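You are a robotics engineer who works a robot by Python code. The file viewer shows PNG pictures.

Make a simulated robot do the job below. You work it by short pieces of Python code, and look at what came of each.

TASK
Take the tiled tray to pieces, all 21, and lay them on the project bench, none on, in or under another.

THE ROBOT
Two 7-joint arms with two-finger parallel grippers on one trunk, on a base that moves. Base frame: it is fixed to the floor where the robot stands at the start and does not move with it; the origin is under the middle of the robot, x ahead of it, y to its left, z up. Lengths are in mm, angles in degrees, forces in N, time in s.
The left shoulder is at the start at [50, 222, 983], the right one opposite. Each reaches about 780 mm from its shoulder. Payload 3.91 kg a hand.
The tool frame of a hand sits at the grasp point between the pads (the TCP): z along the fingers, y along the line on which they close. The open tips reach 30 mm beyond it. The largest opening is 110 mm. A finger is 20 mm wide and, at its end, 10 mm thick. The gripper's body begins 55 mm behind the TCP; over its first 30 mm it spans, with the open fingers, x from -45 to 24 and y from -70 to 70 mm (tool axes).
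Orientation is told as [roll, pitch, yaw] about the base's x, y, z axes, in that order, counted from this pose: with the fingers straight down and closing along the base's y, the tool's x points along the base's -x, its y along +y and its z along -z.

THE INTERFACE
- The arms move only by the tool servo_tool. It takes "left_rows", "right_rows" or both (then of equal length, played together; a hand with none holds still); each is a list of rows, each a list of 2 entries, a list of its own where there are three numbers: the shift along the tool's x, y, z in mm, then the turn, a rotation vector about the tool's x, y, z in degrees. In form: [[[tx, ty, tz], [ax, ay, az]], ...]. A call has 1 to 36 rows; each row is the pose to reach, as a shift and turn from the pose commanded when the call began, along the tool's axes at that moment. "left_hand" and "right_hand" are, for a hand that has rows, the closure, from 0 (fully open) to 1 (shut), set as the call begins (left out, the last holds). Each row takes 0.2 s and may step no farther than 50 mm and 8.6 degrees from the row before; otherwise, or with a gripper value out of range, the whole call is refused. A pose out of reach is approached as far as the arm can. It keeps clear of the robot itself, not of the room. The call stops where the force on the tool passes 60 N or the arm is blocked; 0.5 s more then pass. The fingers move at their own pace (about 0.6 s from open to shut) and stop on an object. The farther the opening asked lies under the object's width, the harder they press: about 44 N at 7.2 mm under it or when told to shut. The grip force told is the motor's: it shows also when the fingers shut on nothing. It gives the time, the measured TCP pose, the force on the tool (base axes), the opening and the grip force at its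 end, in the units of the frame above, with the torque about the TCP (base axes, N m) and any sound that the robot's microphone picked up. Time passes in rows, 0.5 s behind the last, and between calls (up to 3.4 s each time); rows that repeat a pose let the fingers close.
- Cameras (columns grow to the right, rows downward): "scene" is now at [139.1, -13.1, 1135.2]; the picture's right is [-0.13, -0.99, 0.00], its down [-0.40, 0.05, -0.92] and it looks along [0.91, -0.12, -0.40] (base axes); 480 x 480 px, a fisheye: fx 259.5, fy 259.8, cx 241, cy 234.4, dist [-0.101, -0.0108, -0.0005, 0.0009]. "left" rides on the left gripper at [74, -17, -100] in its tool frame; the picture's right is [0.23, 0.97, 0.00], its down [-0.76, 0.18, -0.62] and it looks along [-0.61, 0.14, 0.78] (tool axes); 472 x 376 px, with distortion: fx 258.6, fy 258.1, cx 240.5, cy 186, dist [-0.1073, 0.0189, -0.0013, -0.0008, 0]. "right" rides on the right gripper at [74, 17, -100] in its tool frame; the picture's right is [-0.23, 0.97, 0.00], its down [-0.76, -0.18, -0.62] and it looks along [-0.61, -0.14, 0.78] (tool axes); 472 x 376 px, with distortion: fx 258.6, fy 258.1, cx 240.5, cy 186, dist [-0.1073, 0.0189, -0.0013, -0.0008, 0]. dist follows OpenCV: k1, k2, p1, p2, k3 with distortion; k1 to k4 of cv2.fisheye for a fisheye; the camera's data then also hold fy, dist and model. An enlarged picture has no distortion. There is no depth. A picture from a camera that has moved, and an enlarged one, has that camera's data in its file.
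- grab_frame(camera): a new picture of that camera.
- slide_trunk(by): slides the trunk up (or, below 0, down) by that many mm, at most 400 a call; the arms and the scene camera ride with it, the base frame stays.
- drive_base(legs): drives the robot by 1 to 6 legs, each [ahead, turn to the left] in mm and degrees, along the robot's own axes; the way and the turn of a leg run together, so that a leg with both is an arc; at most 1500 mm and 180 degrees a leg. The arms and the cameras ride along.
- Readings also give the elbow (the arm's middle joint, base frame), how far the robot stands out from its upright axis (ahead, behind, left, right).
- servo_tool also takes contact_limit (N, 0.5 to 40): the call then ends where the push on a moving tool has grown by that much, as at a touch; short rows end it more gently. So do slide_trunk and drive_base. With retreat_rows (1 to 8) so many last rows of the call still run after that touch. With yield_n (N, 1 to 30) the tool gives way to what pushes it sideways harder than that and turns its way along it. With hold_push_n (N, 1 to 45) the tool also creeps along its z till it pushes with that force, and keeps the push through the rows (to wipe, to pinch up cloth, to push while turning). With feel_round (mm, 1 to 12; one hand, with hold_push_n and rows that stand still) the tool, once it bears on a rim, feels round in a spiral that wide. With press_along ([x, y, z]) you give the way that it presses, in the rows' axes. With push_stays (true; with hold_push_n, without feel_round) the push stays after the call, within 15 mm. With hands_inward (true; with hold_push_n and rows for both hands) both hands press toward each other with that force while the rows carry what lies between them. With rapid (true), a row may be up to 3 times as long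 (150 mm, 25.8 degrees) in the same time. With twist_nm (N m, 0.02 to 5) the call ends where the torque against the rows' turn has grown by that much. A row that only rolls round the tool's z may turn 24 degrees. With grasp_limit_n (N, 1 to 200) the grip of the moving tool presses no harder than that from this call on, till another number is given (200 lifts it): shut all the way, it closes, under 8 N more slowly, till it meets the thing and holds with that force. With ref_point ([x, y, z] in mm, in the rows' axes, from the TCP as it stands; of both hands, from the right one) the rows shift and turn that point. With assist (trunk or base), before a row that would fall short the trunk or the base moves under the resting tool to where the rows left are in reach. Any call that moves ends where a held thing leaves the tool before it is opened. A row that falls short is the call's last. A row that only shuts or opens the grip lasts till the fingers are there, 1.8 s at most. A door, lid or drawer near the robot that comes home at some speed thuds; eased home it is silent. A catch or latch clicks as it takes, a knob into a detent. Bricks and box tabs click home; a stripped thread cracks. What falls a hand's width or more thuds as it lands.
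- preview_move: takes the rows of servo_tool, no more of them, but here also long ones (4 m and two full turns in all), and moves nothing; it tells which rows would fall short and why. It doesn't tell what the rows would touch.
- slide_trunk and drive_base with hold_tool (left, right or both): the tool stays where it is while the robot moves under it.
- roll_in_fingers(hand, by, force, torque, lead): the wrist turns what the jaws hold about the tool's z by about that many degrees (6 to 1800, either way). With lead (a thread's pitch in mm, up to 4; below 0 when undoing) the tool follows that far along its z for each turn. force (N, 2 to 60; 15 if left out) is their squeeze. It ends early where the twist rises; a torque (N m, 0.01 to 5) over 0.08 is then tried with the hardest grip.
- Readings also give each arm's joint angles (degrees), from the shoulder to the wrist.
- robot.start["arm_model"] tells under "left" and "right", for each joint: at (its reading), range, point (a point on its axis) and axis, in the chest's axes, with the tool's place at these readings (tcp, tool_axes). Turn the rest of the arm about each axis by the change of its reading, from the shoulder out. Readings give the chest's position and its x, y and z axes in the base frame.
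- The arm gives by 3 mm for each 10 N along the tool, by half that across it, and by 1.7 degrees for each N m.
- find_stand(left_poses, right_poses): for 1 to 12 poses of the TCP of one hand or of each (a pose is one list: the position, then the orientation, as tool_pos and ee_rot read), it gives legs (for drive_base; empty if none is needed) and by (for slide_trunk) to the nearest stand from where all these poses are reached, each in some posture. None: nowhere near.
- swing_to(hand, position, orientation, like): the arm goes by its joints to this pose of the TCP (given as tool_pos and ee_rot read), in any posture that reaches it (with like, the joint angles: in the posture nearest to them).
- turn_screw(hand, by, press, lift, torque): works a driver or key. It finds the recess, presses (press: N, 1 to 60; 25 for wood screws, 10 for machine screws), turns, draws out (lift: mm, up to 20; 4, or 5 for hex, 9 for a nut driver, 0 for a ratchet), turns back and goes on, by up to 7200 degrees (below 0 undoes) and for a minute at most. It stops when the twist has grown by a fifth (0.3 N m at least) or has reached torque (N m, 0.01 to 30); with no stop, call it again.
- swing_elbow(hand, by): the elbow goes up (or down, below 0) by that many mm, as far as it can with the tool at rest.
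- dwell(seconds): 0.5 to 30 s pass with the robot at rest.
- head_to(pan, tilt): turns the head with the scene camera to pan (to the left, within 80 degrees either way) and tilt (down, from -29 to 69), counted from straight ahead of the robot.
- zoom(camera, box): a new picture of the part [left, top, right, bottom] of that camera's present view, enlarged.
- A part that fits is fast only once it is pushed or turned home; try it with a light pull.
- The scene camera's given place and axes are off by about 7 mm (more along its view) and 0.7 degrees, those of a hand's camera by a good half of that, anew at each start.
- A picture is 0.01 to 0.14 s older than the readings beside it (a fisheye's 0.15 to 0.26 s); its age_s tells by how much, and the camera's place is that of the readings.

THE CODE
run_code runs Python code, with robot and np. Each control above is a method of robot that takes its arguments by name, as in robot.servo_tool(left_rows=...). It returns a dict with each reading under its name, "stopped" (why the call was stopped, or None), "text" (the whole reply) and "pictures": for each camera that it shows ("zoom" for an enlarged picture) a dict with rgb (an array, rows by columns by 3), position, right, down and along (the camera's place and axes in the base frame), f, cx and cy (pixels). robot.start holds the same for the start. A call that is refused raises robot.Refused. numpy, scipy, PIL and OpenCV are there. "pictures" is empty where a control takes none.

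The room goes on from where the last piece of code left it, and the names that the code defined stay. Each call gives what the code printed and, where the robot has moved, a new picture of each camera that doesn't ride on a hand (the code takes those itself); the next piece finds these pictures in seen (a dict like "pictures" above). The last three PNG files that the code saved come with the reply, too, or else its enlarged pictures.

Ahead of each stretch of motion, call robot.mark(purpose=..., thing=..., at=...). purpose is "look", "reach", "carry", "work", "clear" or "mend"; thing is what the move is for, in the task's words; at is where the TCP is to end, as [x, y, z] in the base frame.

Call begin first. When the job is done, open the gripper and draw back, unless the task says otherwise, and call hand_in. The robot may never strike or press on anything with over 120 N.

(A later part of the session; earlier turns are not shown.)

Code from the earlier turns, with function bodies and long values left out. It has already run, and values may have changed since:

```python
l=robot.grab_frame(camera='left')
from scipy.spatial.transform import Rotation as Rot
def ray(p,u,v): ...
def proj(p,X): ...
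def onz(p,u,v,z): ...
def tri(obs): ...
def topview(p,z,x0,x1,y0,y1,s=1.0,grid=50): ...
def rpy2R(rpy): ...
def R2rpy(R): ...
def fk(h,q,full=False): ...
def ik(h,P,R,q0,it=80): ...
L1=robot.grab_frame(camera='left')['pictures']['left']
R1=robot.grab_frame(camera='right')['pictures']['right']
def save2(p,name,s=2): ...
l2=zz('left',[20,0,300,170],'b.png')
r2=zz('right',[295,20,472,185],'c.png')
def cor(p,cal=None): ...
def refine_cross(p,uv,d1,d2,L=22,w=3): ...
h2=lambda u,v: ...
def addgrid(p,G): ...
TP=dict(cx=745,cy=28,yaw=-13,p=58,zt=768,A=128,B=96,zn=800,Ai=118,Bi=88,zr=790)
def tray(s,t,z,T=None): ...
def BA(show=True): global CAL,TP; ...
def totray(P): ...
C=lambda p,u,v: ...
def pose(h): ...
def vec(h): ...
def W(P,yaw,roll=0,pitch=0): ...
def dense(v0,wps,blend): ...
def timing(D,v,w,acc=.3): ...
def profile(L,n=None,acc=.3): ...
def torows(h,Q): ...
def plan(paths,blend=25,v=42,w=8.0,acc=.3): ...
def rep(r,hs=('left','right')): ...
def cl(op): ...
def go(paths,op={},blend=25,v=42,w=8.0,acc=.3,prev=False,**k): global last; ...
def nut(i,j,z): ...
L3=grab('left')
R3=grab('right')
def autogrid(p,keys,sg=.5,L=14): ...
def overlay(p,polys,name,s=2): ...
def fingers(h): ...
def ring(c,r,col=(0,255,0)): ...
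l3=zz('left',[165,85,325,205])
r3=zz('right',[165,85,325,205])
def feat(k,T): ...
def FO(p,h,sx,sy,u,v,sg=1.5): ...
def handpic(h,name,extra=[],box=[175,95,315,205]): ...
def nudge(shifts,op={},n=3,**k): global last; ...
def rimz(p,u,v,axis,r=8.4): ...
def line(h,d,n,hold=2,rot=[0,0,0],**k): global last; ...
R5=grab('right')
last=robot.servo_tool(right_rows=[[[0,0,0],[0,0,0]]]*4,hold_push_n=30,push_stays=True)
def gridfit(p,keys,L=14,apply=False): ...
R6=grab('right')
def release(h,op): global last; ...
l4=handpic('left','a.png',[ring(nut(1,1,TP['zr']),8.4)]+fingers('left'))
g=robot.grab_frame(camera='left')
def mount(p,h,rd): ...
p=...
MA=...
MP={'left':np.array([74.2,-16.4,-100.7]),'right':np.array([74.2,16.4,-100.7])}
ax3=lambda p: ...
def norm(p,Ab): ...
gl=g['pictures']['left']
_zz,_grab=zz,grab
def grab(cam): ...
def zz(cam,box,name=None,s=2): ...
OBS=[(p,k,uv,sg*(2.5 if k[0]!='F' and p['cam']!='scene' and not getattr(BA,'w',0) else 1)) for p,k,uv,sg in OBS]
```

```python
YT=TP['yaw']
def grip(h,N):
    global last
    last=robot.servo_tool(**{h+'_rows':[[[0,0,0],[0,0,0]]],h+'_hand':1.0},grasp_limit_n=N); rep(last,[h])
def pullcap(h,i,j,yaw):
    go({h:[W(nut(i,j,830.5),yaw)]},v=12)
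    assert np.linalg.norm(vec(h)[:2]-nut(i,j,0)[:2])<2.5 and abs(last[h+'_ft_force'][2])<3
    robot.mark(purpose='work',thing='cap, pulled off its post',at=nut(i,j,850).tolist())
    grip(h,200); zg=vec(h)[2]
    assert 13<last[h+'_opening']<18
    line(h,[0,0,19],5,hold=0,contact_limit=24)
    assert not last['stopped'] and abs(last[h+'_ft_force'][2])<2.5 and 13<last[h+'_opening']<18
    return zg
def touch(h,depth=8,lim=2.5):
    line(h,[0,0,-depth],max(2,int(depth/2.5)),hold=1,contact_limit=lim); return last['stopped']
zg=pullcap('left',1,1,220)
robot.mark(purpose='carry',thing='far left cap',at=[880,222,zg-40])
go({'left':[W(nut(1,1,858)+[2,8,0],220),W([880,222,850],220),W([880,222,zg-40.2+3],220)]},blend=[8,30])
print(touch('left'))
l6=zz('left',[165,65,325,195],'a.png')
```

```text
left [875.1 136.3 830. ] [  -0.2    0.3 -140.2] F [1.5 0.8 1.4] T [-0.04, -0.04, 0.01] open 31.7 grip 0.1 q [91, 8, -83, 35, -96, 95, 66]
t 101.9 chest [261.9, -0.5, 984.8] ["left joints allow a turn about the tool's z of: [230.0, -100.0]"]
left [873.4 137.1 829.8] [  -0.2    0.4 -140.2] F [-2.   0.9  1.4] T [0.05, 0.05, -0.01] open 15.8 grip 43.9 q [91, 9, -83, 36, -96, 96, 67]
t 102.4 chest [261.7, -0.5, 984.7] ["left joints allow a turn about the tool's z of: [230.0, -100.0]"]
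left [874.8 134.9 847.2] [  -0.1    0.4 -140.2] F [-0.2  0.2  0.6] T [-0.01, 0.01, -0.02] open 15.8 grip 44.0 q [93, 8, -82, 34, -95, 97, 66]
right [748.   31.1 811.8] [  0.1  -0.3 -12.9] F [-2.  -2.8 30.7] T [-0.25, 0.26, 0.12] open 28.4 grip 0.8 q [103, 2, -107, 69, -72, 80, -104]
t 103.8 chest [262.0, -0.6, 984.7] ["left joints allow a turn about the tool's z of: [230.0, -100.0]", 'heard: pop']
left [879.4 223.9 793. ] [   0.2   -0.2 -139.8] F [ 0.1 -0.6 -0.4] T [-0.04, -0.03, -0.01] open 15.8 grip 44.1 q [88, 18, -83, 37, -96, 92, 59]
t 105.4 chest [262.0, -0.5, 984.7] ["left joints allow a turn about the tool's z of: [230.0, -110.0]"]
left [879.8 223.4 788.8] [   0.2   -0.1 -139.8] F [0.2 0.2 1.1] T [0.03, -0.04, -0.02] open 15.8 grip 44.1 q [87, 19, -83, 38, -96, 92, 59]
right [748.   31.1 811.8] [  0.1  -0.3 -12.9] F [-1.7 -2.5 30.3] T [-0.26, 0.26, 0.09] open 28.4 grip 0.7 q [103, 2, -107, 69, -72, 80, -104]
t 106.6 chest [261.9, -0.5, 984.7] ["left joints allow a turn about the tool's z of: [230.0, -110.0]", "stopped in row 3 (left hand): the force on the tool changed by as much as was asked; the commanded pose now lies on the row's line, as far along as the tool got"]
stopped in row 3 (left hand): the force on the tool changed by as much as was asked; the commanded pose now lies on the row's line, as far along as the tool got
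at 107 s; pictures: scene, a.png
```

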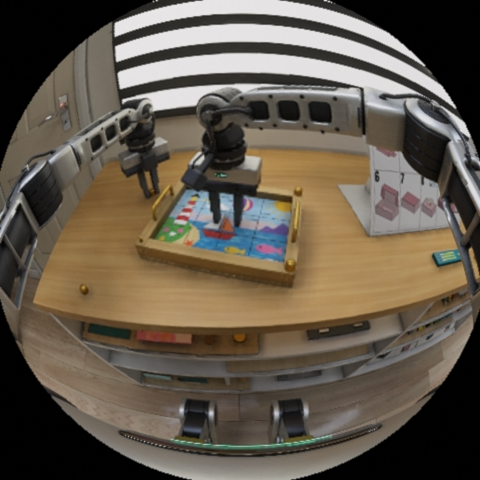

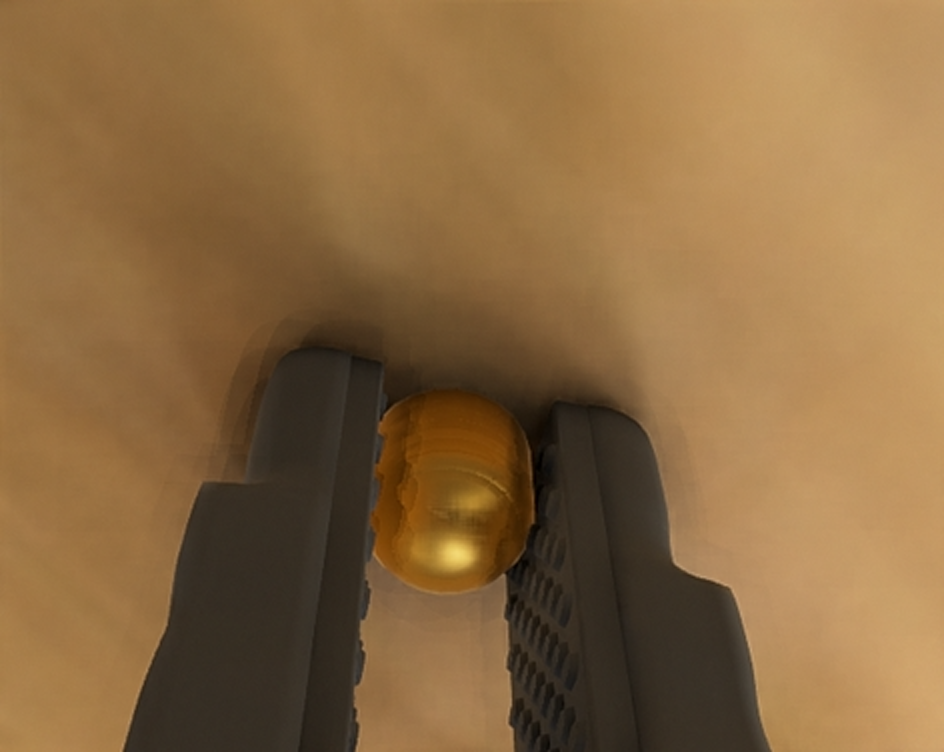

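```python
CMD={h:pose(h) for h in('left','right')}
def servo(**kw):
    global last
    last=robot.servo_tool(**kw)
    for h in('left','right'):
        if h+'_rows' not in kw: continue
        Pm,Rm=pose(h); P0,Rr=CMD[h]; t,a=kw[h+'_rows'][-1]
        P=P0+Rr@np.array(t); R=Rr@Rot.from_rotvec(np.radians(a)).as_matrix()
        if last['stopped'] or 'hold_push_n' in kw: P=Pm
        elif np.linalg.norm(last[h+'_ft_force'])<4:
            P=P+(Pm-P)*(.3 if np.linalg.norm(Pm-P)<3 else .9)
            R=Rot.from_rotvec(.3*Rot.from_matrix(Rm@R.T).as_rotvec()).as_matrix()@R
        CMD[h]=(P,R)
    rep(last,[h for h in('left','right') if h+'_rows' in kw]); return last
def rep(r,hs=('left','right')):
    for h in hs: print(h,np.array(r[h+'_tool_pos']),np.array(r[h+'_ee_rot']),'F',np.array(r[h+'_ft_force']),'open',r[h+'_opening'],'grip',r[h+'_grasp_force'],'q7',r[h+'_joint angles'][6],end=' ')
    known=('left','right','time','trunk travel','robot x','stands out','chest','head pan','stops so far')
    print([l[:90] for l in r['text'].split('\n') if not l.startswith(known)])
def cvec(h): return np.r_[CMD[h][0],R2rpy(CMD[h][1])]
def torows(h,Q):
    P0,Rr=CMD[h]
    return [[(Rr.T@(q[:3]-P0)).round(2).tolist(),np.degrees(Rot.from_matrix(Rr.T@rpy2R(q[3:])).as_rotvec()).round(2).tolist()] for q in Q]
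def traj(h,wp,blend=25,v=42,w=8.,acc=.3):
    D=dense(cvec(h),wp,blend); c=timing(D,v,w); f=profile(c[-1],acc=acc)*c[-1]
    return np.stack([np.interp(f,c,D[:,j]) for j in range(6)],1)
def pad(Qs):
    n=max(len(Q) for Q in Qs.values()); return {h:np.r_[Q,np.repeat(Q[-1:],n-len(Q),0)] for h,Q in Qs.items()}
def handpts(h,q):
    sg=-1 if h=='left' else 1; pts=[]
    for bx in([(-45,28),(-72,72),(-130,-55)],[(50,105),(sg*16-28,sg*16+28),(-135,-85)],[(-10,10),(-35,35),(-55,30)]):
        pts.append(np.stack(np.meshgrid(*[np.linspace(a,b,7) for a,b in bx]),-1).reshape(-1,3))
    return np.concatenate(pts)@rpy2R(q[3:]).T+q[:3]
from scipy.spatial import cKDTree
def gap(Qs):
    Qs=pad({h:Qs.get(h,cvec(h)[None]) for h in('left','right')})
    return np.array([cKDTree(handpts('left',a)).query(handpts('right',b))[0].min() for a,b in zip(Qs['left'],Qs['right'])])
def play(Qs,op={},prev=False,**k):
    Qs=pad(Qs); kw={h+'_rows':torows(h,Q) for h,Q in Qs.items()}
    if prev: print(len(list(kw.values())[0]),robot.preview_move(**kw)['text'],'gap',gap(Qs).round()); return
    for h in op: kw[h+'_hand']=cl(op[h])
    return servo(**kw,**k)
def go(paths,op={},blend=25,v=42,w=8.,acc=.3,prev=False,**k):
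    return play({h:traj(h,wp,blend,v,w,acc) for h,wp in paths.items()},op,prev,**k)
def line(h,d,n,hold=1,**k):
    Rr=CMD[h][1]; return servo(**{h+'_rows':[[(Rr.T@np.array(d,float)*min(1,(i+1)/n)).tolist(),[0,0,0]] for i in range(n+hold)]},**k)
def release(h,op): servo(**{h+'_rows':[[[0,0,0],[0,0,0]]],h+'_hand':cl(op)})
def grip(h,N): servo(**{h+'_rows':[[[0,0,0],[0,0,0]]],h+'_hand':1.0},grasp_limit_n=N)
Qs={'right':traj('right',[W(tray(-3,0,880),YT),W(nut(-1,1,880),YT),W(nut(-1,1,857),YT)],[25,20]),
    'left':traj('left',[W([880,222,872],218),W(tray(10,0,872),180+YT),W(tray(10,0,816),180+YT)],[30,30],v=36)}
play(Qs,prev=True)
```

```text
12 every row is in reach gap [95. 94. 94. 81. 79. 78. 77. 52. 32. 22. 22. 22.]
at 107 s; pictures: scene
```

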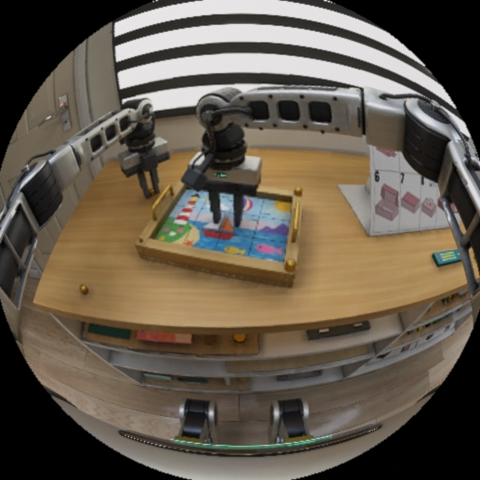

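```python
robot.mark(purpose='clear',thing='far left cap',at=[880,222,860])
release('left',32)
Qs={'right':traj('right',[W(tray(-3,0,880),YT),W(nut(-1,1,880),YT),W(nut(-1,1,857),YT)],[25,20]),
    'left':traj('left',[W([880,222,872],218),W(tray(18,0,872),180+YT),W(tray(18,0,816),180+YT)],[30,30],v=36)}
robot.mark(purpose='reach',thing='far right cap, and the tray to hold it down',at=nut(-1,1,831).tolist())
play(Qs)
r4=handpic('right','a.png',[ring(nut(-1,1,TP['zr']),8.4)]+fingers('right'))
```

```text
left [880.3 223.  788.9] [   0.2    0.1 -139.8] F [-0.6 -2.4  2.2] open 31.7 grip 0.1 q7 59.0 []
left [752.   52.5 818. ] [  0.   -0.3 167.2] F [-0.5  0.  -0.4] open 31.8 grip 0.1 q7 49.6 right [ 816.2 -110.8  843.7] [ -0.1   0.1 -12.9] F [ 0.2 -0.2 -0.1] open 28.3 grip 0.0 q7 -123.7 []
at 111 s; pictures: scene, a.png
```

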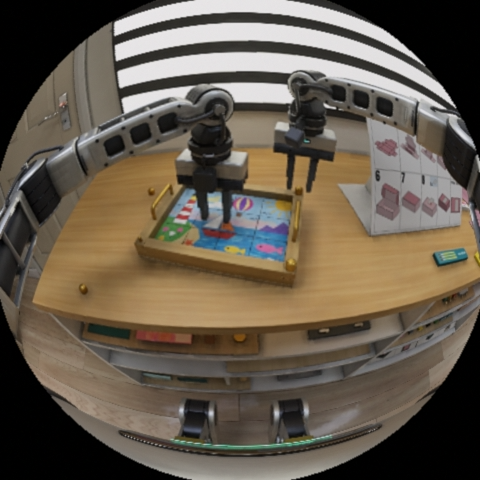

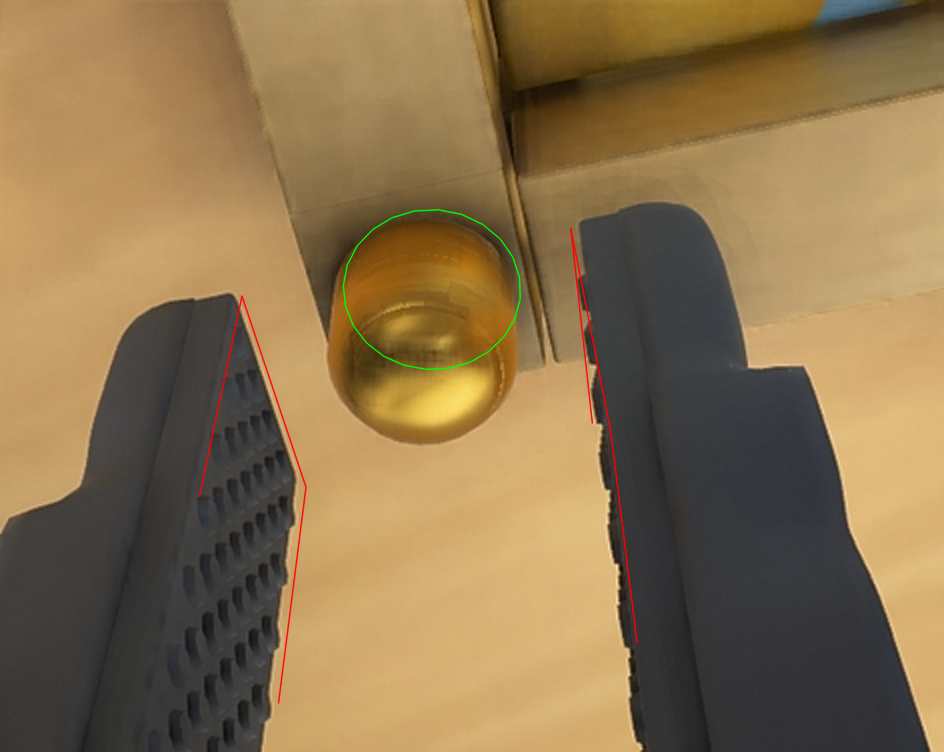

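```python
CMD['right']=(pose('right')[0],CMD['right'][1])
def pullcap(h,P,yaw):
    go({h:[W([P[0],P[1],830.8],yaw)]},v=12)
    assert np.linalg.norm(vec(h)[:2]-P[:2])<2.5 and abs(last[h+'_ft_force'][2])<3
    robot.mark(purpose='work',thing='cap, pulled off its post',at=[P[0],P[1],850])
    grip(h,200); zg=vec(h)[2]
    assert 13<last[h+'_opening']<18
    line(h,[0,0,19],5,hold=0,contact_limit=24)
    assert not last['stopped'] and abs(last[h+'_ft_force'][2])<2.5 and 13<last[h+'_opening']<18
    return zg
robot.mark(purpose='work',thing='tiled tray, held down',at=tray(18,0,812).tolist())
servo(left_rows=[[[0,0,0],[0,0,0]]]*4,hold_push_n=35,push_stays=True)
robot.mark(purpose='reach',thing='far right cap',at=nut(-1,1,831).tolist())
zg=pullcap('right',nut(-1,1,0)+[.6,-1,0],YT)
robot.mark(purpose='carry',thing='far right cap',at=[590,-138,zg-40])
Q={'right':traj('right',[W(nut(-1,1,868)+[-8,-14,0],YT),W([700,-160,868],5),W([590,-138,850],35),W([590,-138,zg-40.2+2.5],35)],[12,50,30])}
print(gap(Q).round()); assert gap(Q).min()>20
play(Q)
print(touch('right'))
l6=zz('right',[165,65,325,195],'a.png')
```

```text
left [750.7  52.4 813.6] [  0.    0.1 167.4] F [-3.3  3.5 32.5] open 31.8 grip 0.0 q7 49.5 []
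right [ 817.3 -111.2  831.6] [  0.   -0.1 -12.9] F [0.5 0.5 0.2] open 28.3 grip 0.0 q7 -124.4 []
right [ 819.9 -112.5  829.8] [ -0.1   0.2 -12.9] F [ 0.2 -0.8  0.5] open 15.9 grip 44.6 q7 -124.8 []
right [ 818.5 -113.4  848.4] [ -0.1   0.2 -13. ] F [ 0.   0.1 -0.4] open 15.9 grip 44.0 q7 -125.0 ['heard: pop']
[ 37.  36.  43.  54.  59.  62.  70.  94. 112. 112. 112.]
right [ 590.6 -138.   792.7] [ 0.   0.2 35.3] F [-0.2 -0.6  0.2] open 15.9 grip 44.5 q7 -133.4 []
right [ 589.8 -139.1  789.8] [-0.1 -0.1 35.3] F [-0.5 -0.2 -0.5] open 15.9 grip 43.6 q7 -133.1 ['stopped in row 3 (right hand): the force on the tool changed by as much as was asked; the ']
stopped in row 3 (right hand): the force on the tool changed by as much as was asked; the commanded pose now lies on the row's line, as far along as the tool got
at 121 s; pictures: scene, a.png
```

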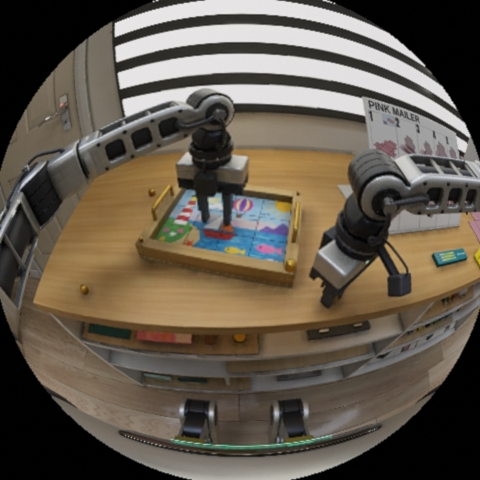

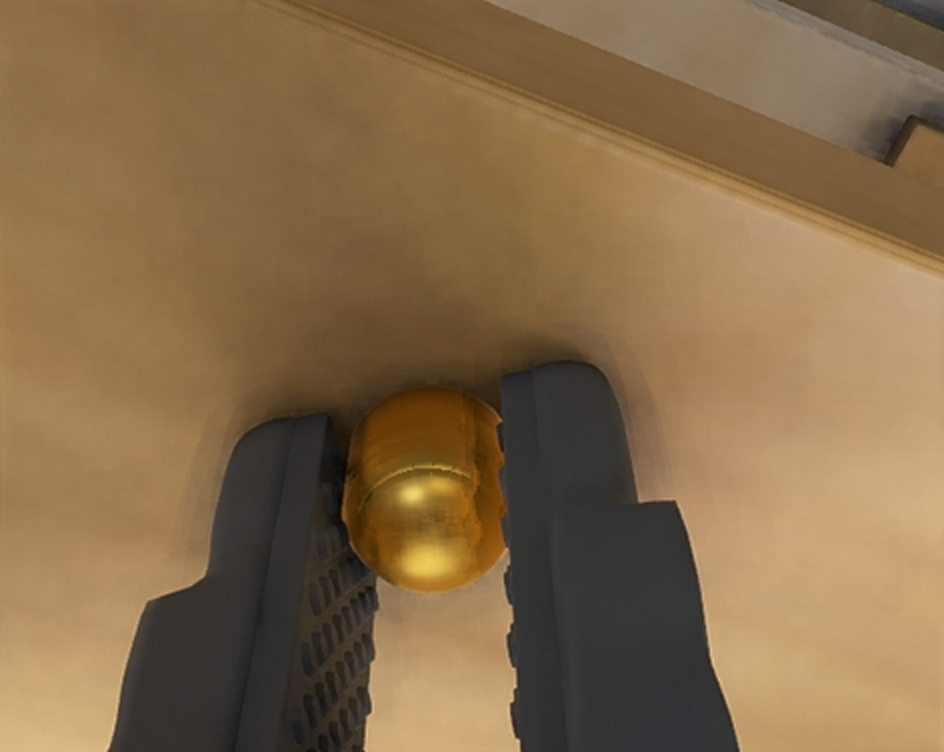

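```python
robot.mark(purpose='clear',thing='far right cap',at=[590,-139,860])
release('right',30)
robot.mark(purpose='reach',thing='near right cap',at=nut(-1,-1,831).tolist())
Q={'right':traj('right',[W([590,-139,866],35),W(nut(-1,-1,866),35),W(nut(-1,-1,848),35)],[30,15])}
print(gap(Q).round()); assert gap(Q).min()>20
play(Q)
r4=handpic('right','a.png',[ring(nut(-1,-1,TP['zr']),8.4)]+fingers('right'))
```

```text
right [ 589.1 -138.1  790.6] [-0.2 -0.2 35.3] F [-0.4 -0.8 -0.5] open 29.8 grip 0.1 q7 -132.8 []
[113. 113. 111.  87.  60.  46.  45.]
right [625.4 -68.3 848.5] [-0.2 -0.1 35.2] F [-1.2  0.6 -0.7] open 29.8 grip 0.0 q7 -133.3 []
at 123 s; pictures: scene, a.png
```

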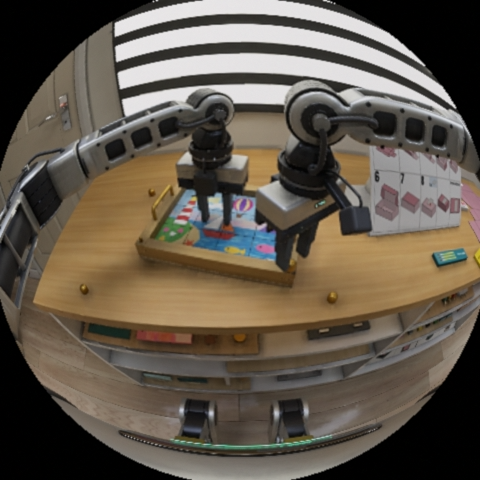

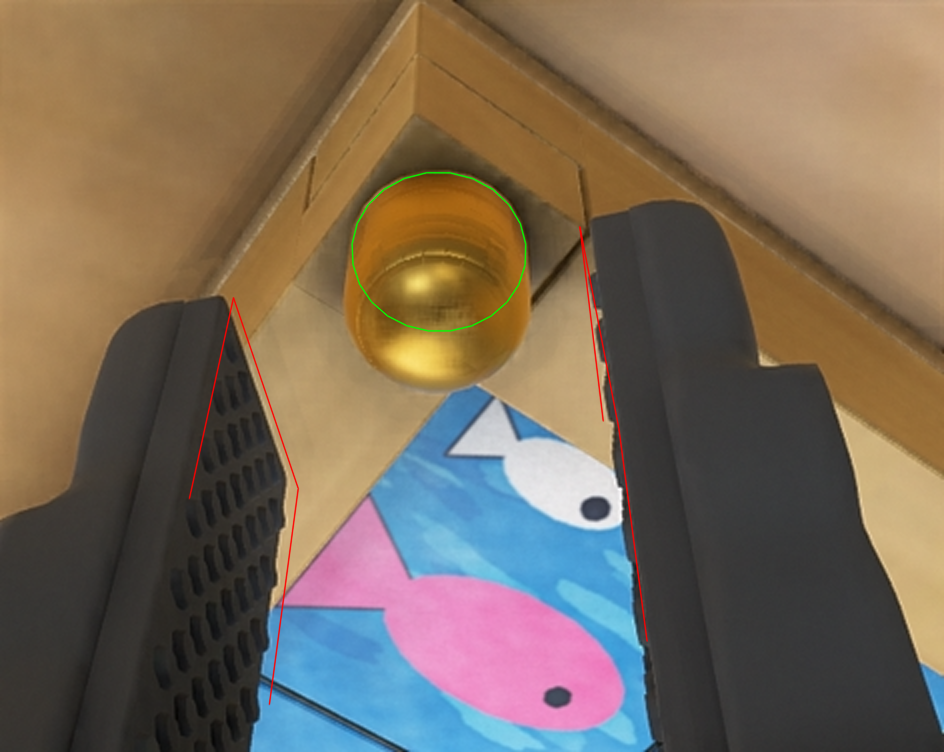

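```python
zg=pullcap('right',nut(-1,-1,0),35)
robot.mark(purpose='carry',thing='near right cap',at=[580,-85,zg-40])
go({'right':[W(nut(-1,-1,854)+[-8,-3,0],35),W([580,-85,850],35),W([580,-85,zg-40.2+2.5],35)]},blend=[6,20],v=30)
print(touch('right'))
l6=zz('right',[145,45,345,205],'a.png')
s6=zz('scene',[128,135,312,319],'b.png')
```

```text
right [625.2 -67.7 830.6] [ 0.   0.3 34.7] F [ 0.  -0.3  0.1] open 29.8 grip 0.1 q7 -132.2 []
right [625.3 -67.6 830.6] [ 0.   0.2 34.7] F [-0.2  1.1 -0.2] open 15.6 grip 44.0 q7 -132.2 []
right [625.8 -68.2 849.3] [-0.1  0.1 34.9] F [ 0.2  0.3 -0.7] open 15.6 grip 43.8 q7 -132.8 ['heard: pop']
right [580.6 -84.5 793.3] [ 0.1  0.  35.3] F [-0.2  0.3  0.1] open 15.6 grip 43.6 q7 -124.4 []
right [579.5 -84.8 791.4] [ 0.1  0.  35.3] F [ 0.1 -0.1  0.2] open 15.6 grip 43.8 q7 -124.3 ['stopped in row 3 (right hand): the force on the tool changed by as much as was asked; the ']
stopped in row 3 (right hand): the force on the tool changed by as much as was asked; the commanded pose now lies on the row's line, as far along as the tool got
at 129 s; pictures: scene, a.png, b.png
```

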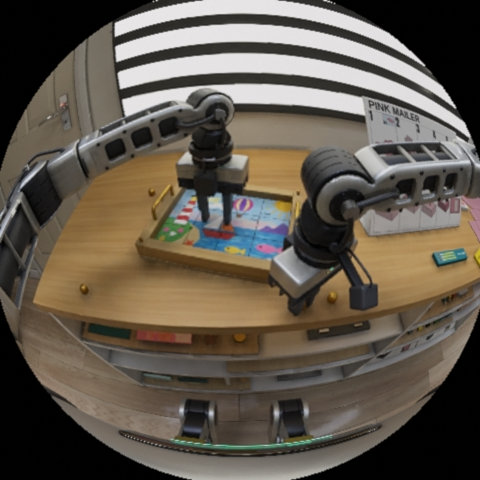

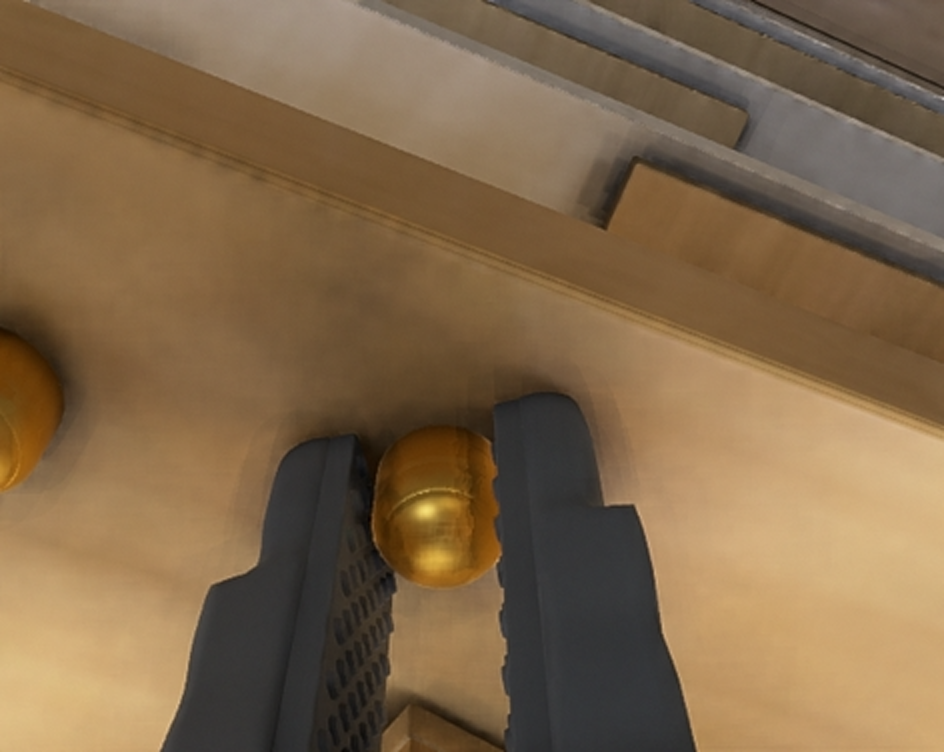

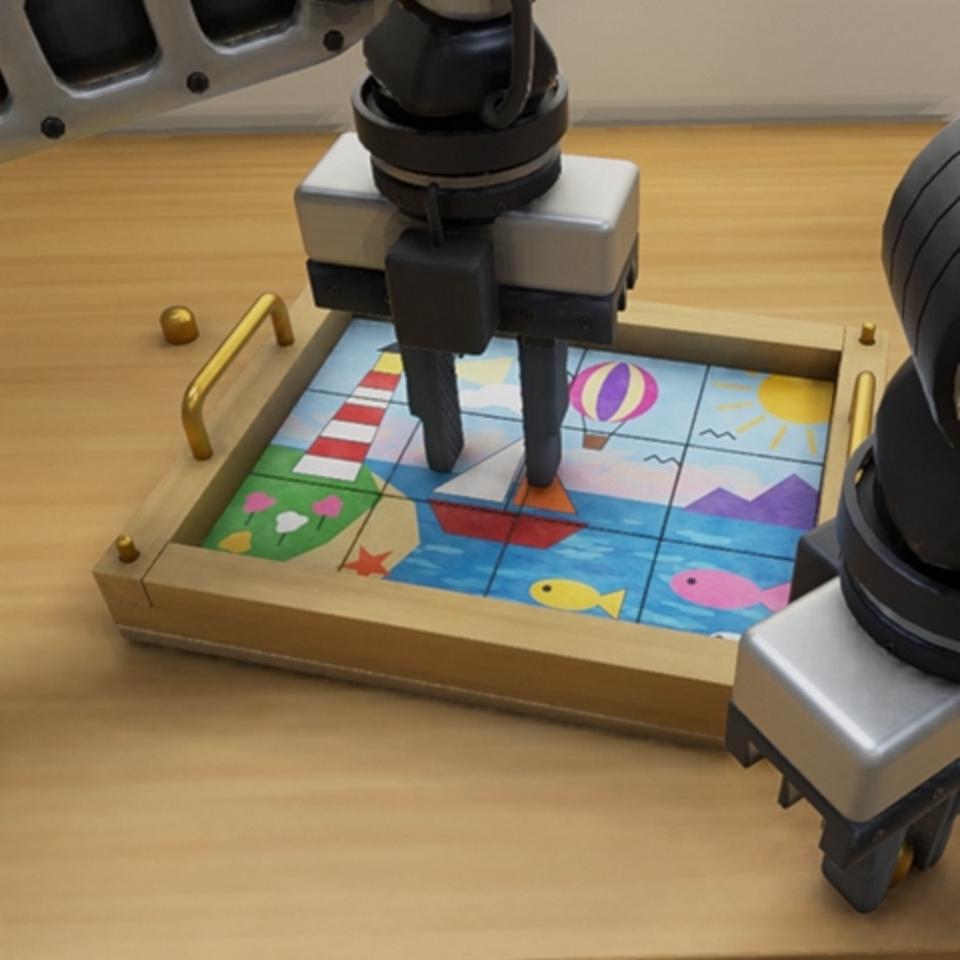

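```python
robot.mark(purpose='clear',thing='near right cap',at=[580,-85,860])
release('right',30)
CMD['left']=(pose('left')[0]+[1,-1,-13],CMD['left'][1])
A=TP['A'];B=TP['B']
Qs={'right':traj('right',[W([580,-85,878],30),W(tray(-A,0,878),YT),W(tray(-A,0,860),YT)],[35,15]),
    'left':traj('left',[W(tray(18,0,878),180+YT),W(tray(A,0,878),180+YT),W(tray(A,0,860),180+YT)],[35,15])}
print(gap(Qs).round()); assert gap(Qs).min()>25
robot.mark(purpose='reach',thing='short rails with handles',at=tray(-A,0,818).tolist())
play(Qs)
def box(s0,s1,t0,t1,z,c=(0,255,0)): 
    cs=[(s0,t0),(s1,t0),(s1,t1),(s0,t1),(s0,t0)]
    return (np.concatenate([np.linspace(tray(*cs[i],z),tray(*cs[i+1],z),12) for i in range(4)]),c)
l4=handpic('left','a.png',[box(A-10,A+10,-B-10,B+10,798)]+fingers('left'),[110,5,370,215])
r4=handpic('right','b.png',[box(-A-10,-A+10,-B-10,B+10,798)]+fingers('right'),[110,5,370,215])
```

```text
right [580.  -84.8 791.4] [ 0.  -0.1 35.3] F [ 0.5  0.  -0.2] open 29.8 grip 0.1 q7 -124.3 []
[ 91.  91.  95.  93.  98. 110. 111. 111. 111. 111.]
left [777.4 159.3 853.7] [  0.2  -0.4 167.4] F [-0.7  0.2  0.6] open 31.8 grip 0.1 q7 36.2 right [721.6 -90.1 858.3] [  0.4   0.3 -12.9] F [ 0.1 -1.   0.6] open 29.8 grip 0.0 q7 -104.5 []
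at 133 s; pictures: scene, a.png, b.png
```

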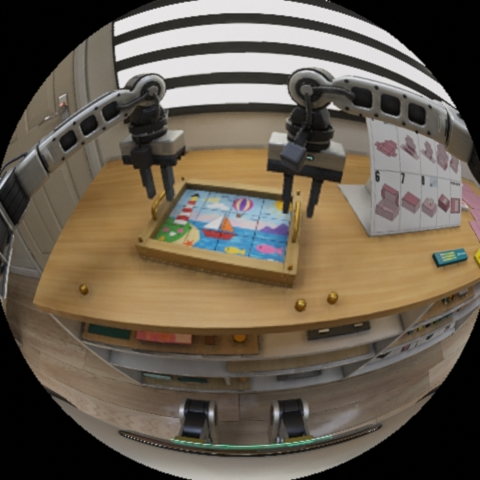

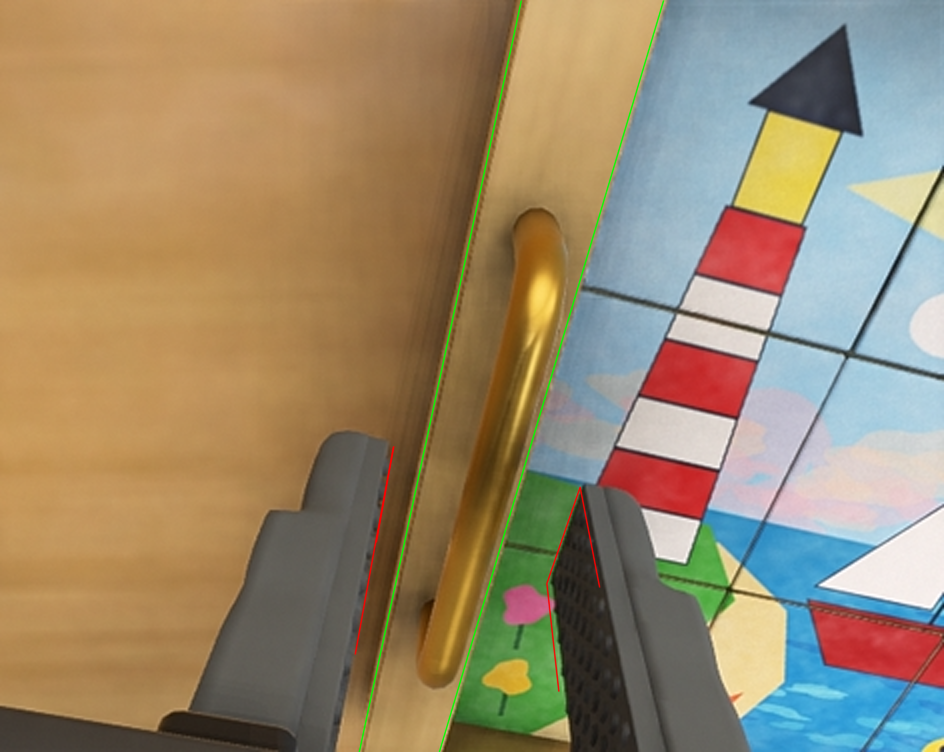

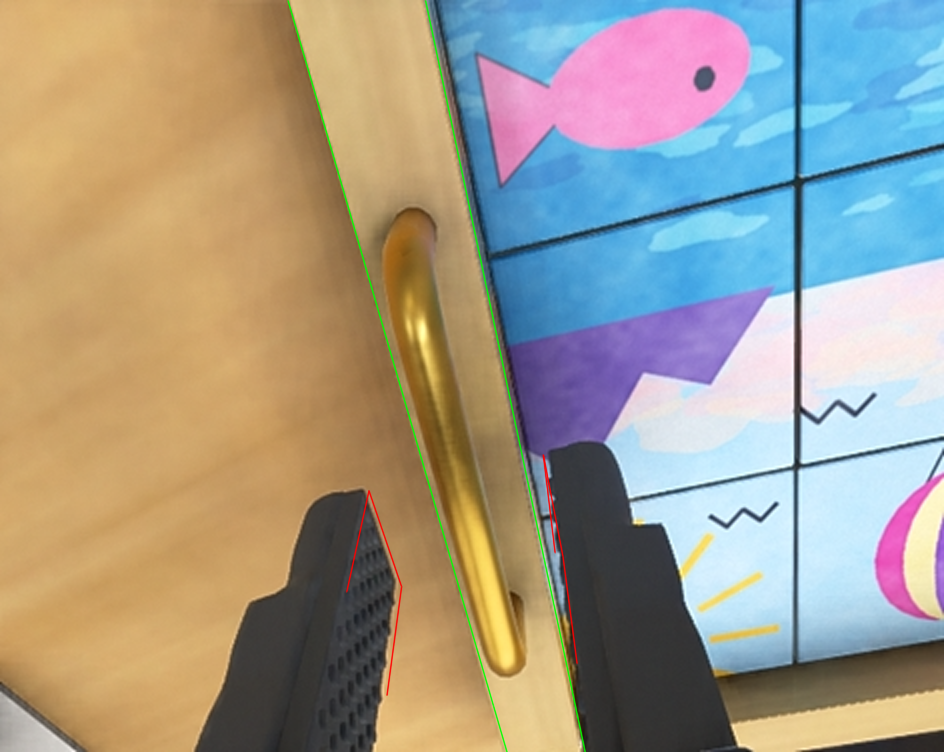

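```python
go({'left':[W(tray(A+.3,0,817),180+YT)],'right':[W(tray(-A,0,817),YT)]},op={'left':36,'right':36},v=20)
assert abs(last['left_ft_force'][2])<3 and abs(last['right_ft_force'][2])<3
servo(left_rows=[[[0,0,0],[0,0,0]]],right_rows=[[[0,0,0],[0,0,0]]],left_hand=1.,right_hand=1.,grasp_limit_n=30)
print(last['left_wrist_torque'],last['right_wrist_torque'])
zgR=vec('right')[2]; zgL=vec('left')[2]
robot.mark(purpose='carry',thing='right short rail',at=tray(-188,0,807).tolist())
line('right',[0,0,44],9,hold=0,contact_limit=7)
print(last['right_wrist_torque'])
s6=zz('scene',[200,150,340,290],'b.png')
```

```text
left [777.4 160.6 816.1] [  0.2  -0.4 167.4] F [0.2 0.  1.6] open 35.7 grip 0.1 q7 36.3 right [721.4 -88.9 815.5] [ -0.2   0.2 -12.9] F [ 0.7 -0.5  1.1] open 35.9 grip 0.1 q7 -103.4 []
left [777.4 160.5 816.3] [  0.1  -0.3 167.2] F [ 0.4  0.  -0.6] open 19.7 grip 26.5 q7 36.3 right [721.4 -89.1 815.4] [ -0.2   0.2 -12.9] F [ 0.5 -0.6 -0.4] open 19.3 grip 26.2 q7 -103.4 []
[0.0, 0.03, 0.0] [0.0, 0.03, -0.01]
right [721.4 -90.4 860.4] [ -0.2   0.1 -12.9] F [ 0.8  0.2 -1.2] open 7.0 grip 29.5 q7 -104.4 []
[0.04, 0.02, 0.01]
at 138 s; pictures: scene, b.png
```

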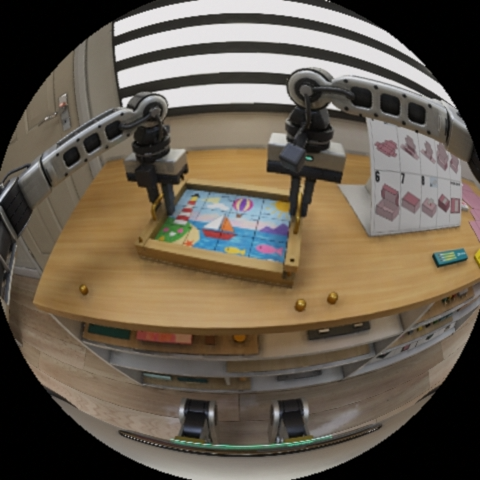

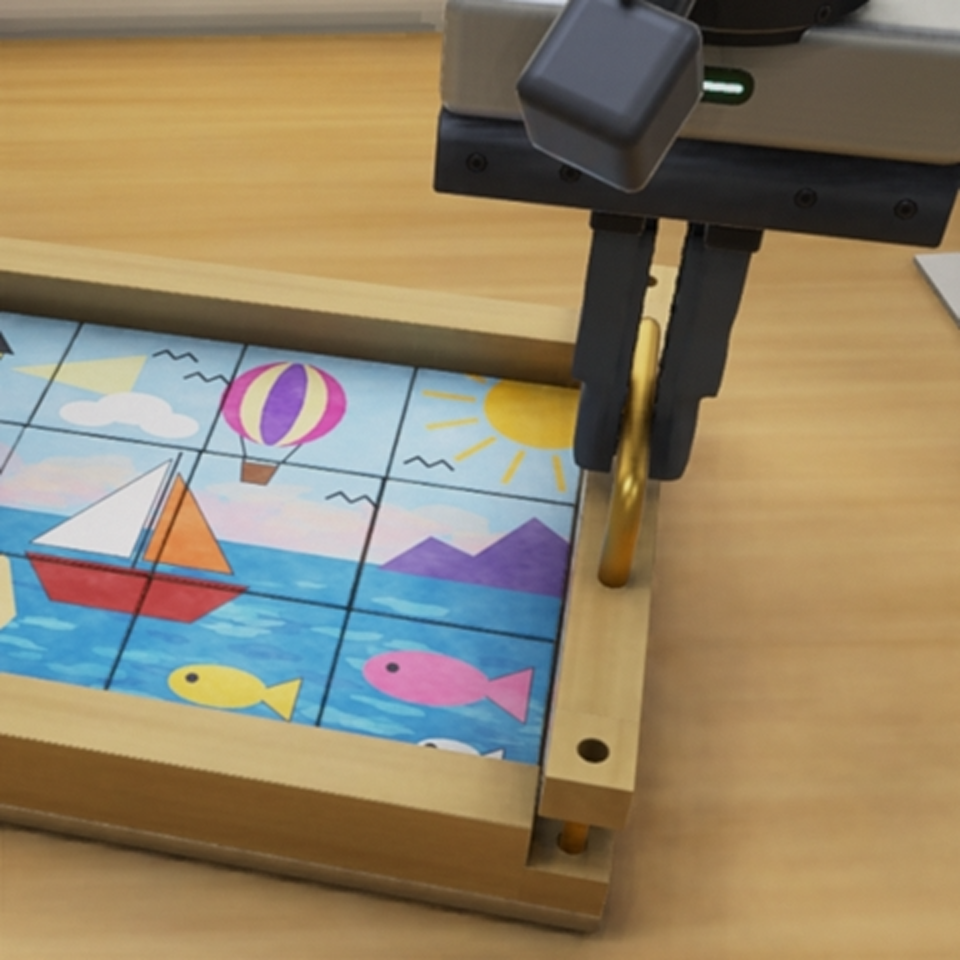

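```python
print(last['text'])
r5=zz('right',[110,0,370,215],'a.png'); l5=zz('left',[110,0,370,215],'b.png')
s6=zz('scene',[262,222,322,292],'c.png')
S3=grab('scene'); s7=zz('scene',[128,135,312,319])
gridfit(s7,[(1,-.5),(0,-.5),(-1,-.5),(1,.5),(0,.5),(-1,.5)])
```

```text
time: 137.8
left_tool_pos: [777.4, 160.5, 816.3]
left_ee_rot: [0.1, -0.3, 167.2]
left_ft_force: [-0.6, 0.2, 0.4]
left_wrist_torque: [0.03, -0.01, -0.02]
left_opening: 19.7
left_grasp_force: 26.4
left_joint angles: [87.1, 31.9, -81.6, 81.3, -93.2, 96.6, 36.3]
left_elbow: [575.0, 364.7, 974.8]
right_tool_pos: [721.4, -90.4, 860.4]
right_ee_rot: [-0.2, 0.1, -12.9]
right_ft_force: [0.8, 0.2, -1.2]
right_wrist_torque: [0.04, 0.02, 0.01]
right_opening: 7.0
right_grasp_force: 29.5
right_joint angles: [110.7, 26.1, -105.6, 92.4, -71.6, 83.6, -104.4]
right_elbow: [575.0, -335.0, 1077.2]
right joints allow a turn about the tool's z of: [290.0, -70.0]
trunk travel left (down, up): [-226.0, 256.0]
robot x, y, heading: [264.9, 0.9, -0.1]
stands out: [617.0, 293.0, 430.0, 403.0]
chest position: [263.1, 0.2, 984.5]
chest axes: [[1.0, 0.0, -0.0001], [0.0, 1.0, 0.0001], [0.0001, -0.0001, 1.0]]
head pan, tilt: [-0.1, 45.0]
stops so far: 1
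(1, -0.5) [0.6 0.5 0. ] (0, -0.5) [0.5 1.3 0. ] (-1, -0.5) [0.4 0.4 0. ] (1, 0.5) [0.4 0.4 0. ] (0, 0.5) [0.4 0.4 0. ] (-1, 0.5) [0.2 0.3 0. ]
at 138 s; pictures: a.png, b.png, c.png
```

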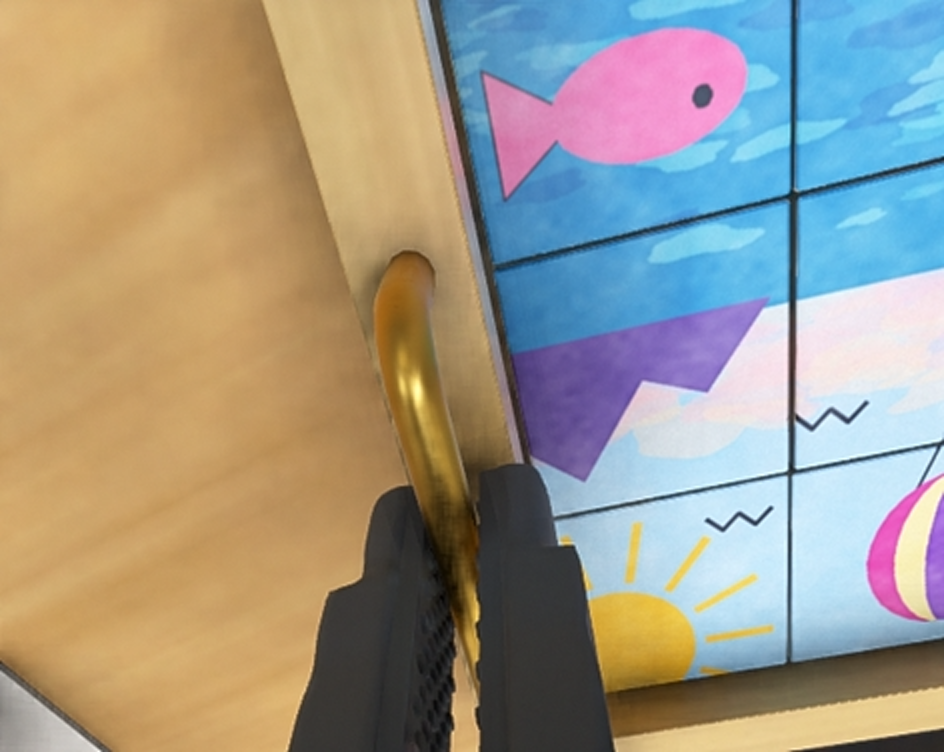

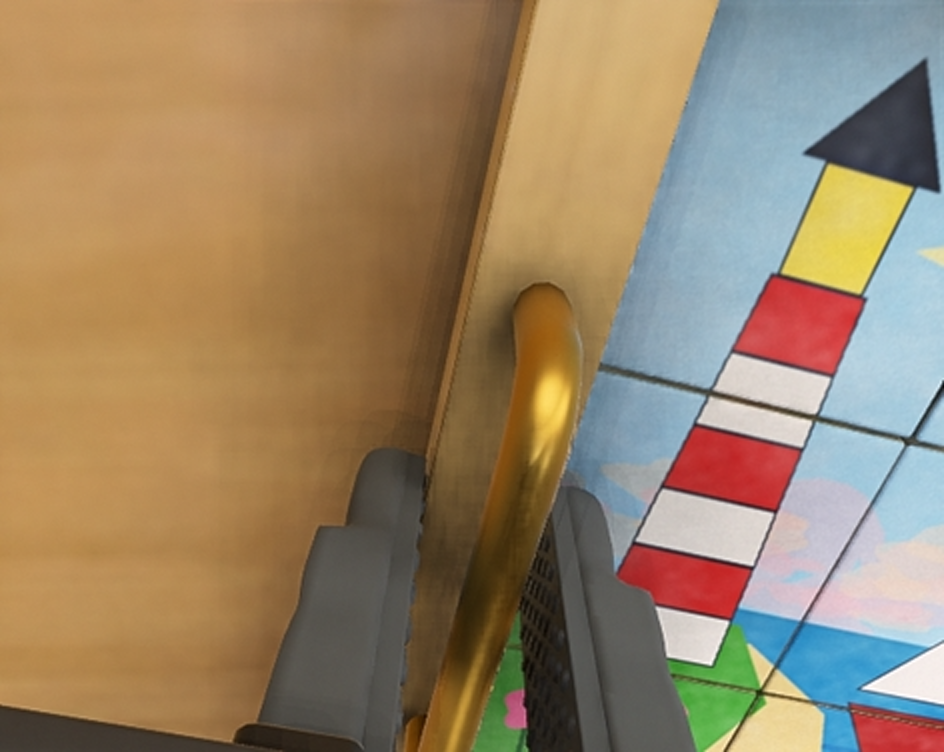

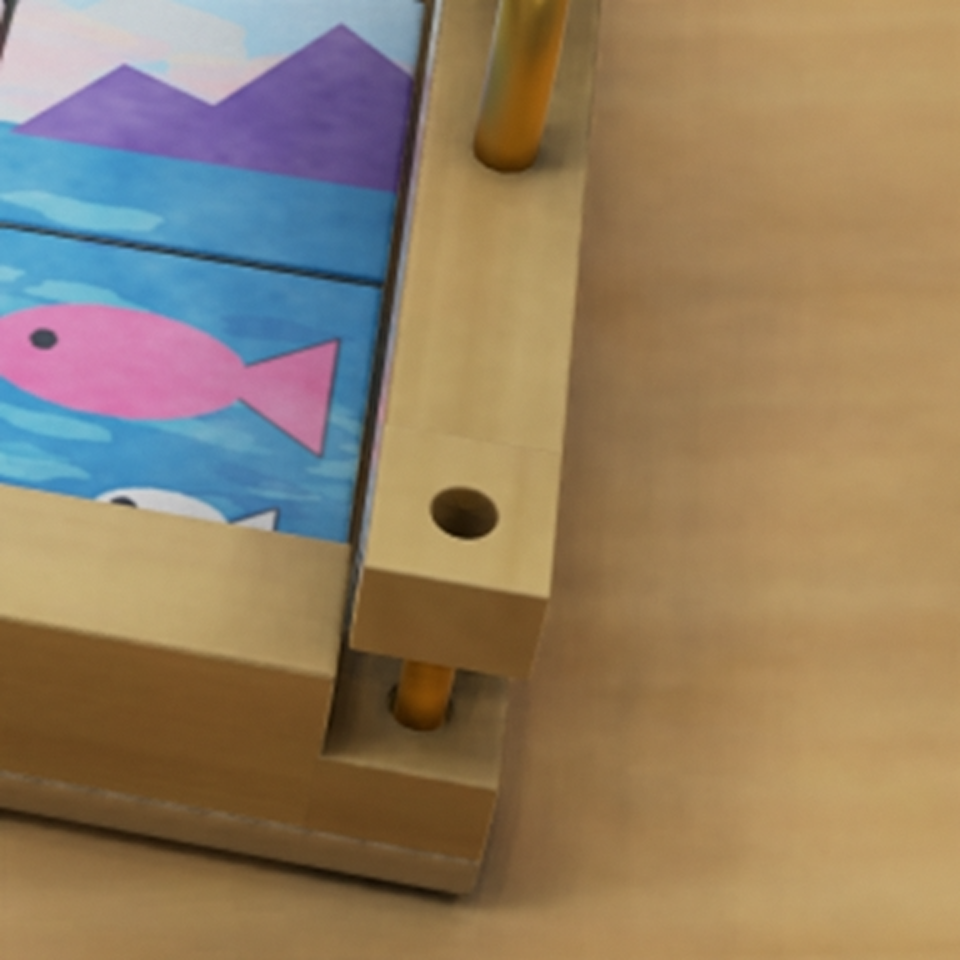

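```python
def zat(p,u,v,xy):
    o,d=ray(cor(p),*h2(u,v)); k=((xy[:2]-o[:2])@d[:2])/(d[:2]@d[:2]); return o+k*d
print('hole',zat(s6,464,513,nut(-1,-1,0)),'lap top',zat(s6,498,790,tray(-A-10,-B-10,0)),'base top',zat(s6,477,862,tray(-A-10,-B-10,0)),'base bottom',zat(s6,470,895,tray(-A-10,-B-10,0)))
print('post foot',zat(r5,410,272,tray(-A,-40,0)),zat(r4,413,228,tray(-A,-40,0)))
line('right',[0,0,24],5,hold=0,contact_limit=7,grasp_limit_n=200,right_hand=1.)
r6=zz('right',[110,0,370,215],'a.png'); s6=zz('scene',[245,190,345,300],'c.png')
print('post foot',zat(r6,410,272,tray(-A,-40,0)))
```

```text
hole [625.  -68.3 818.7] lap top [613.2 -75.4 783.5] base top [613.3 -75.1 768.8] base bottom [613.3 -75.2 761.9]
post foot [681.5 -81.6 817.6] [681.6 -81.5 793.4]
right [720.9 -90.4 883.4] [ -0.2   0.1 -12.9] F [ 0.8  0.  -1.9] open 7.0 grip 29.7 q7 -105.1 []
post foot [681.2 -81.9 839.2]
at 139 s; pictures: scene, a.png, c.png
```

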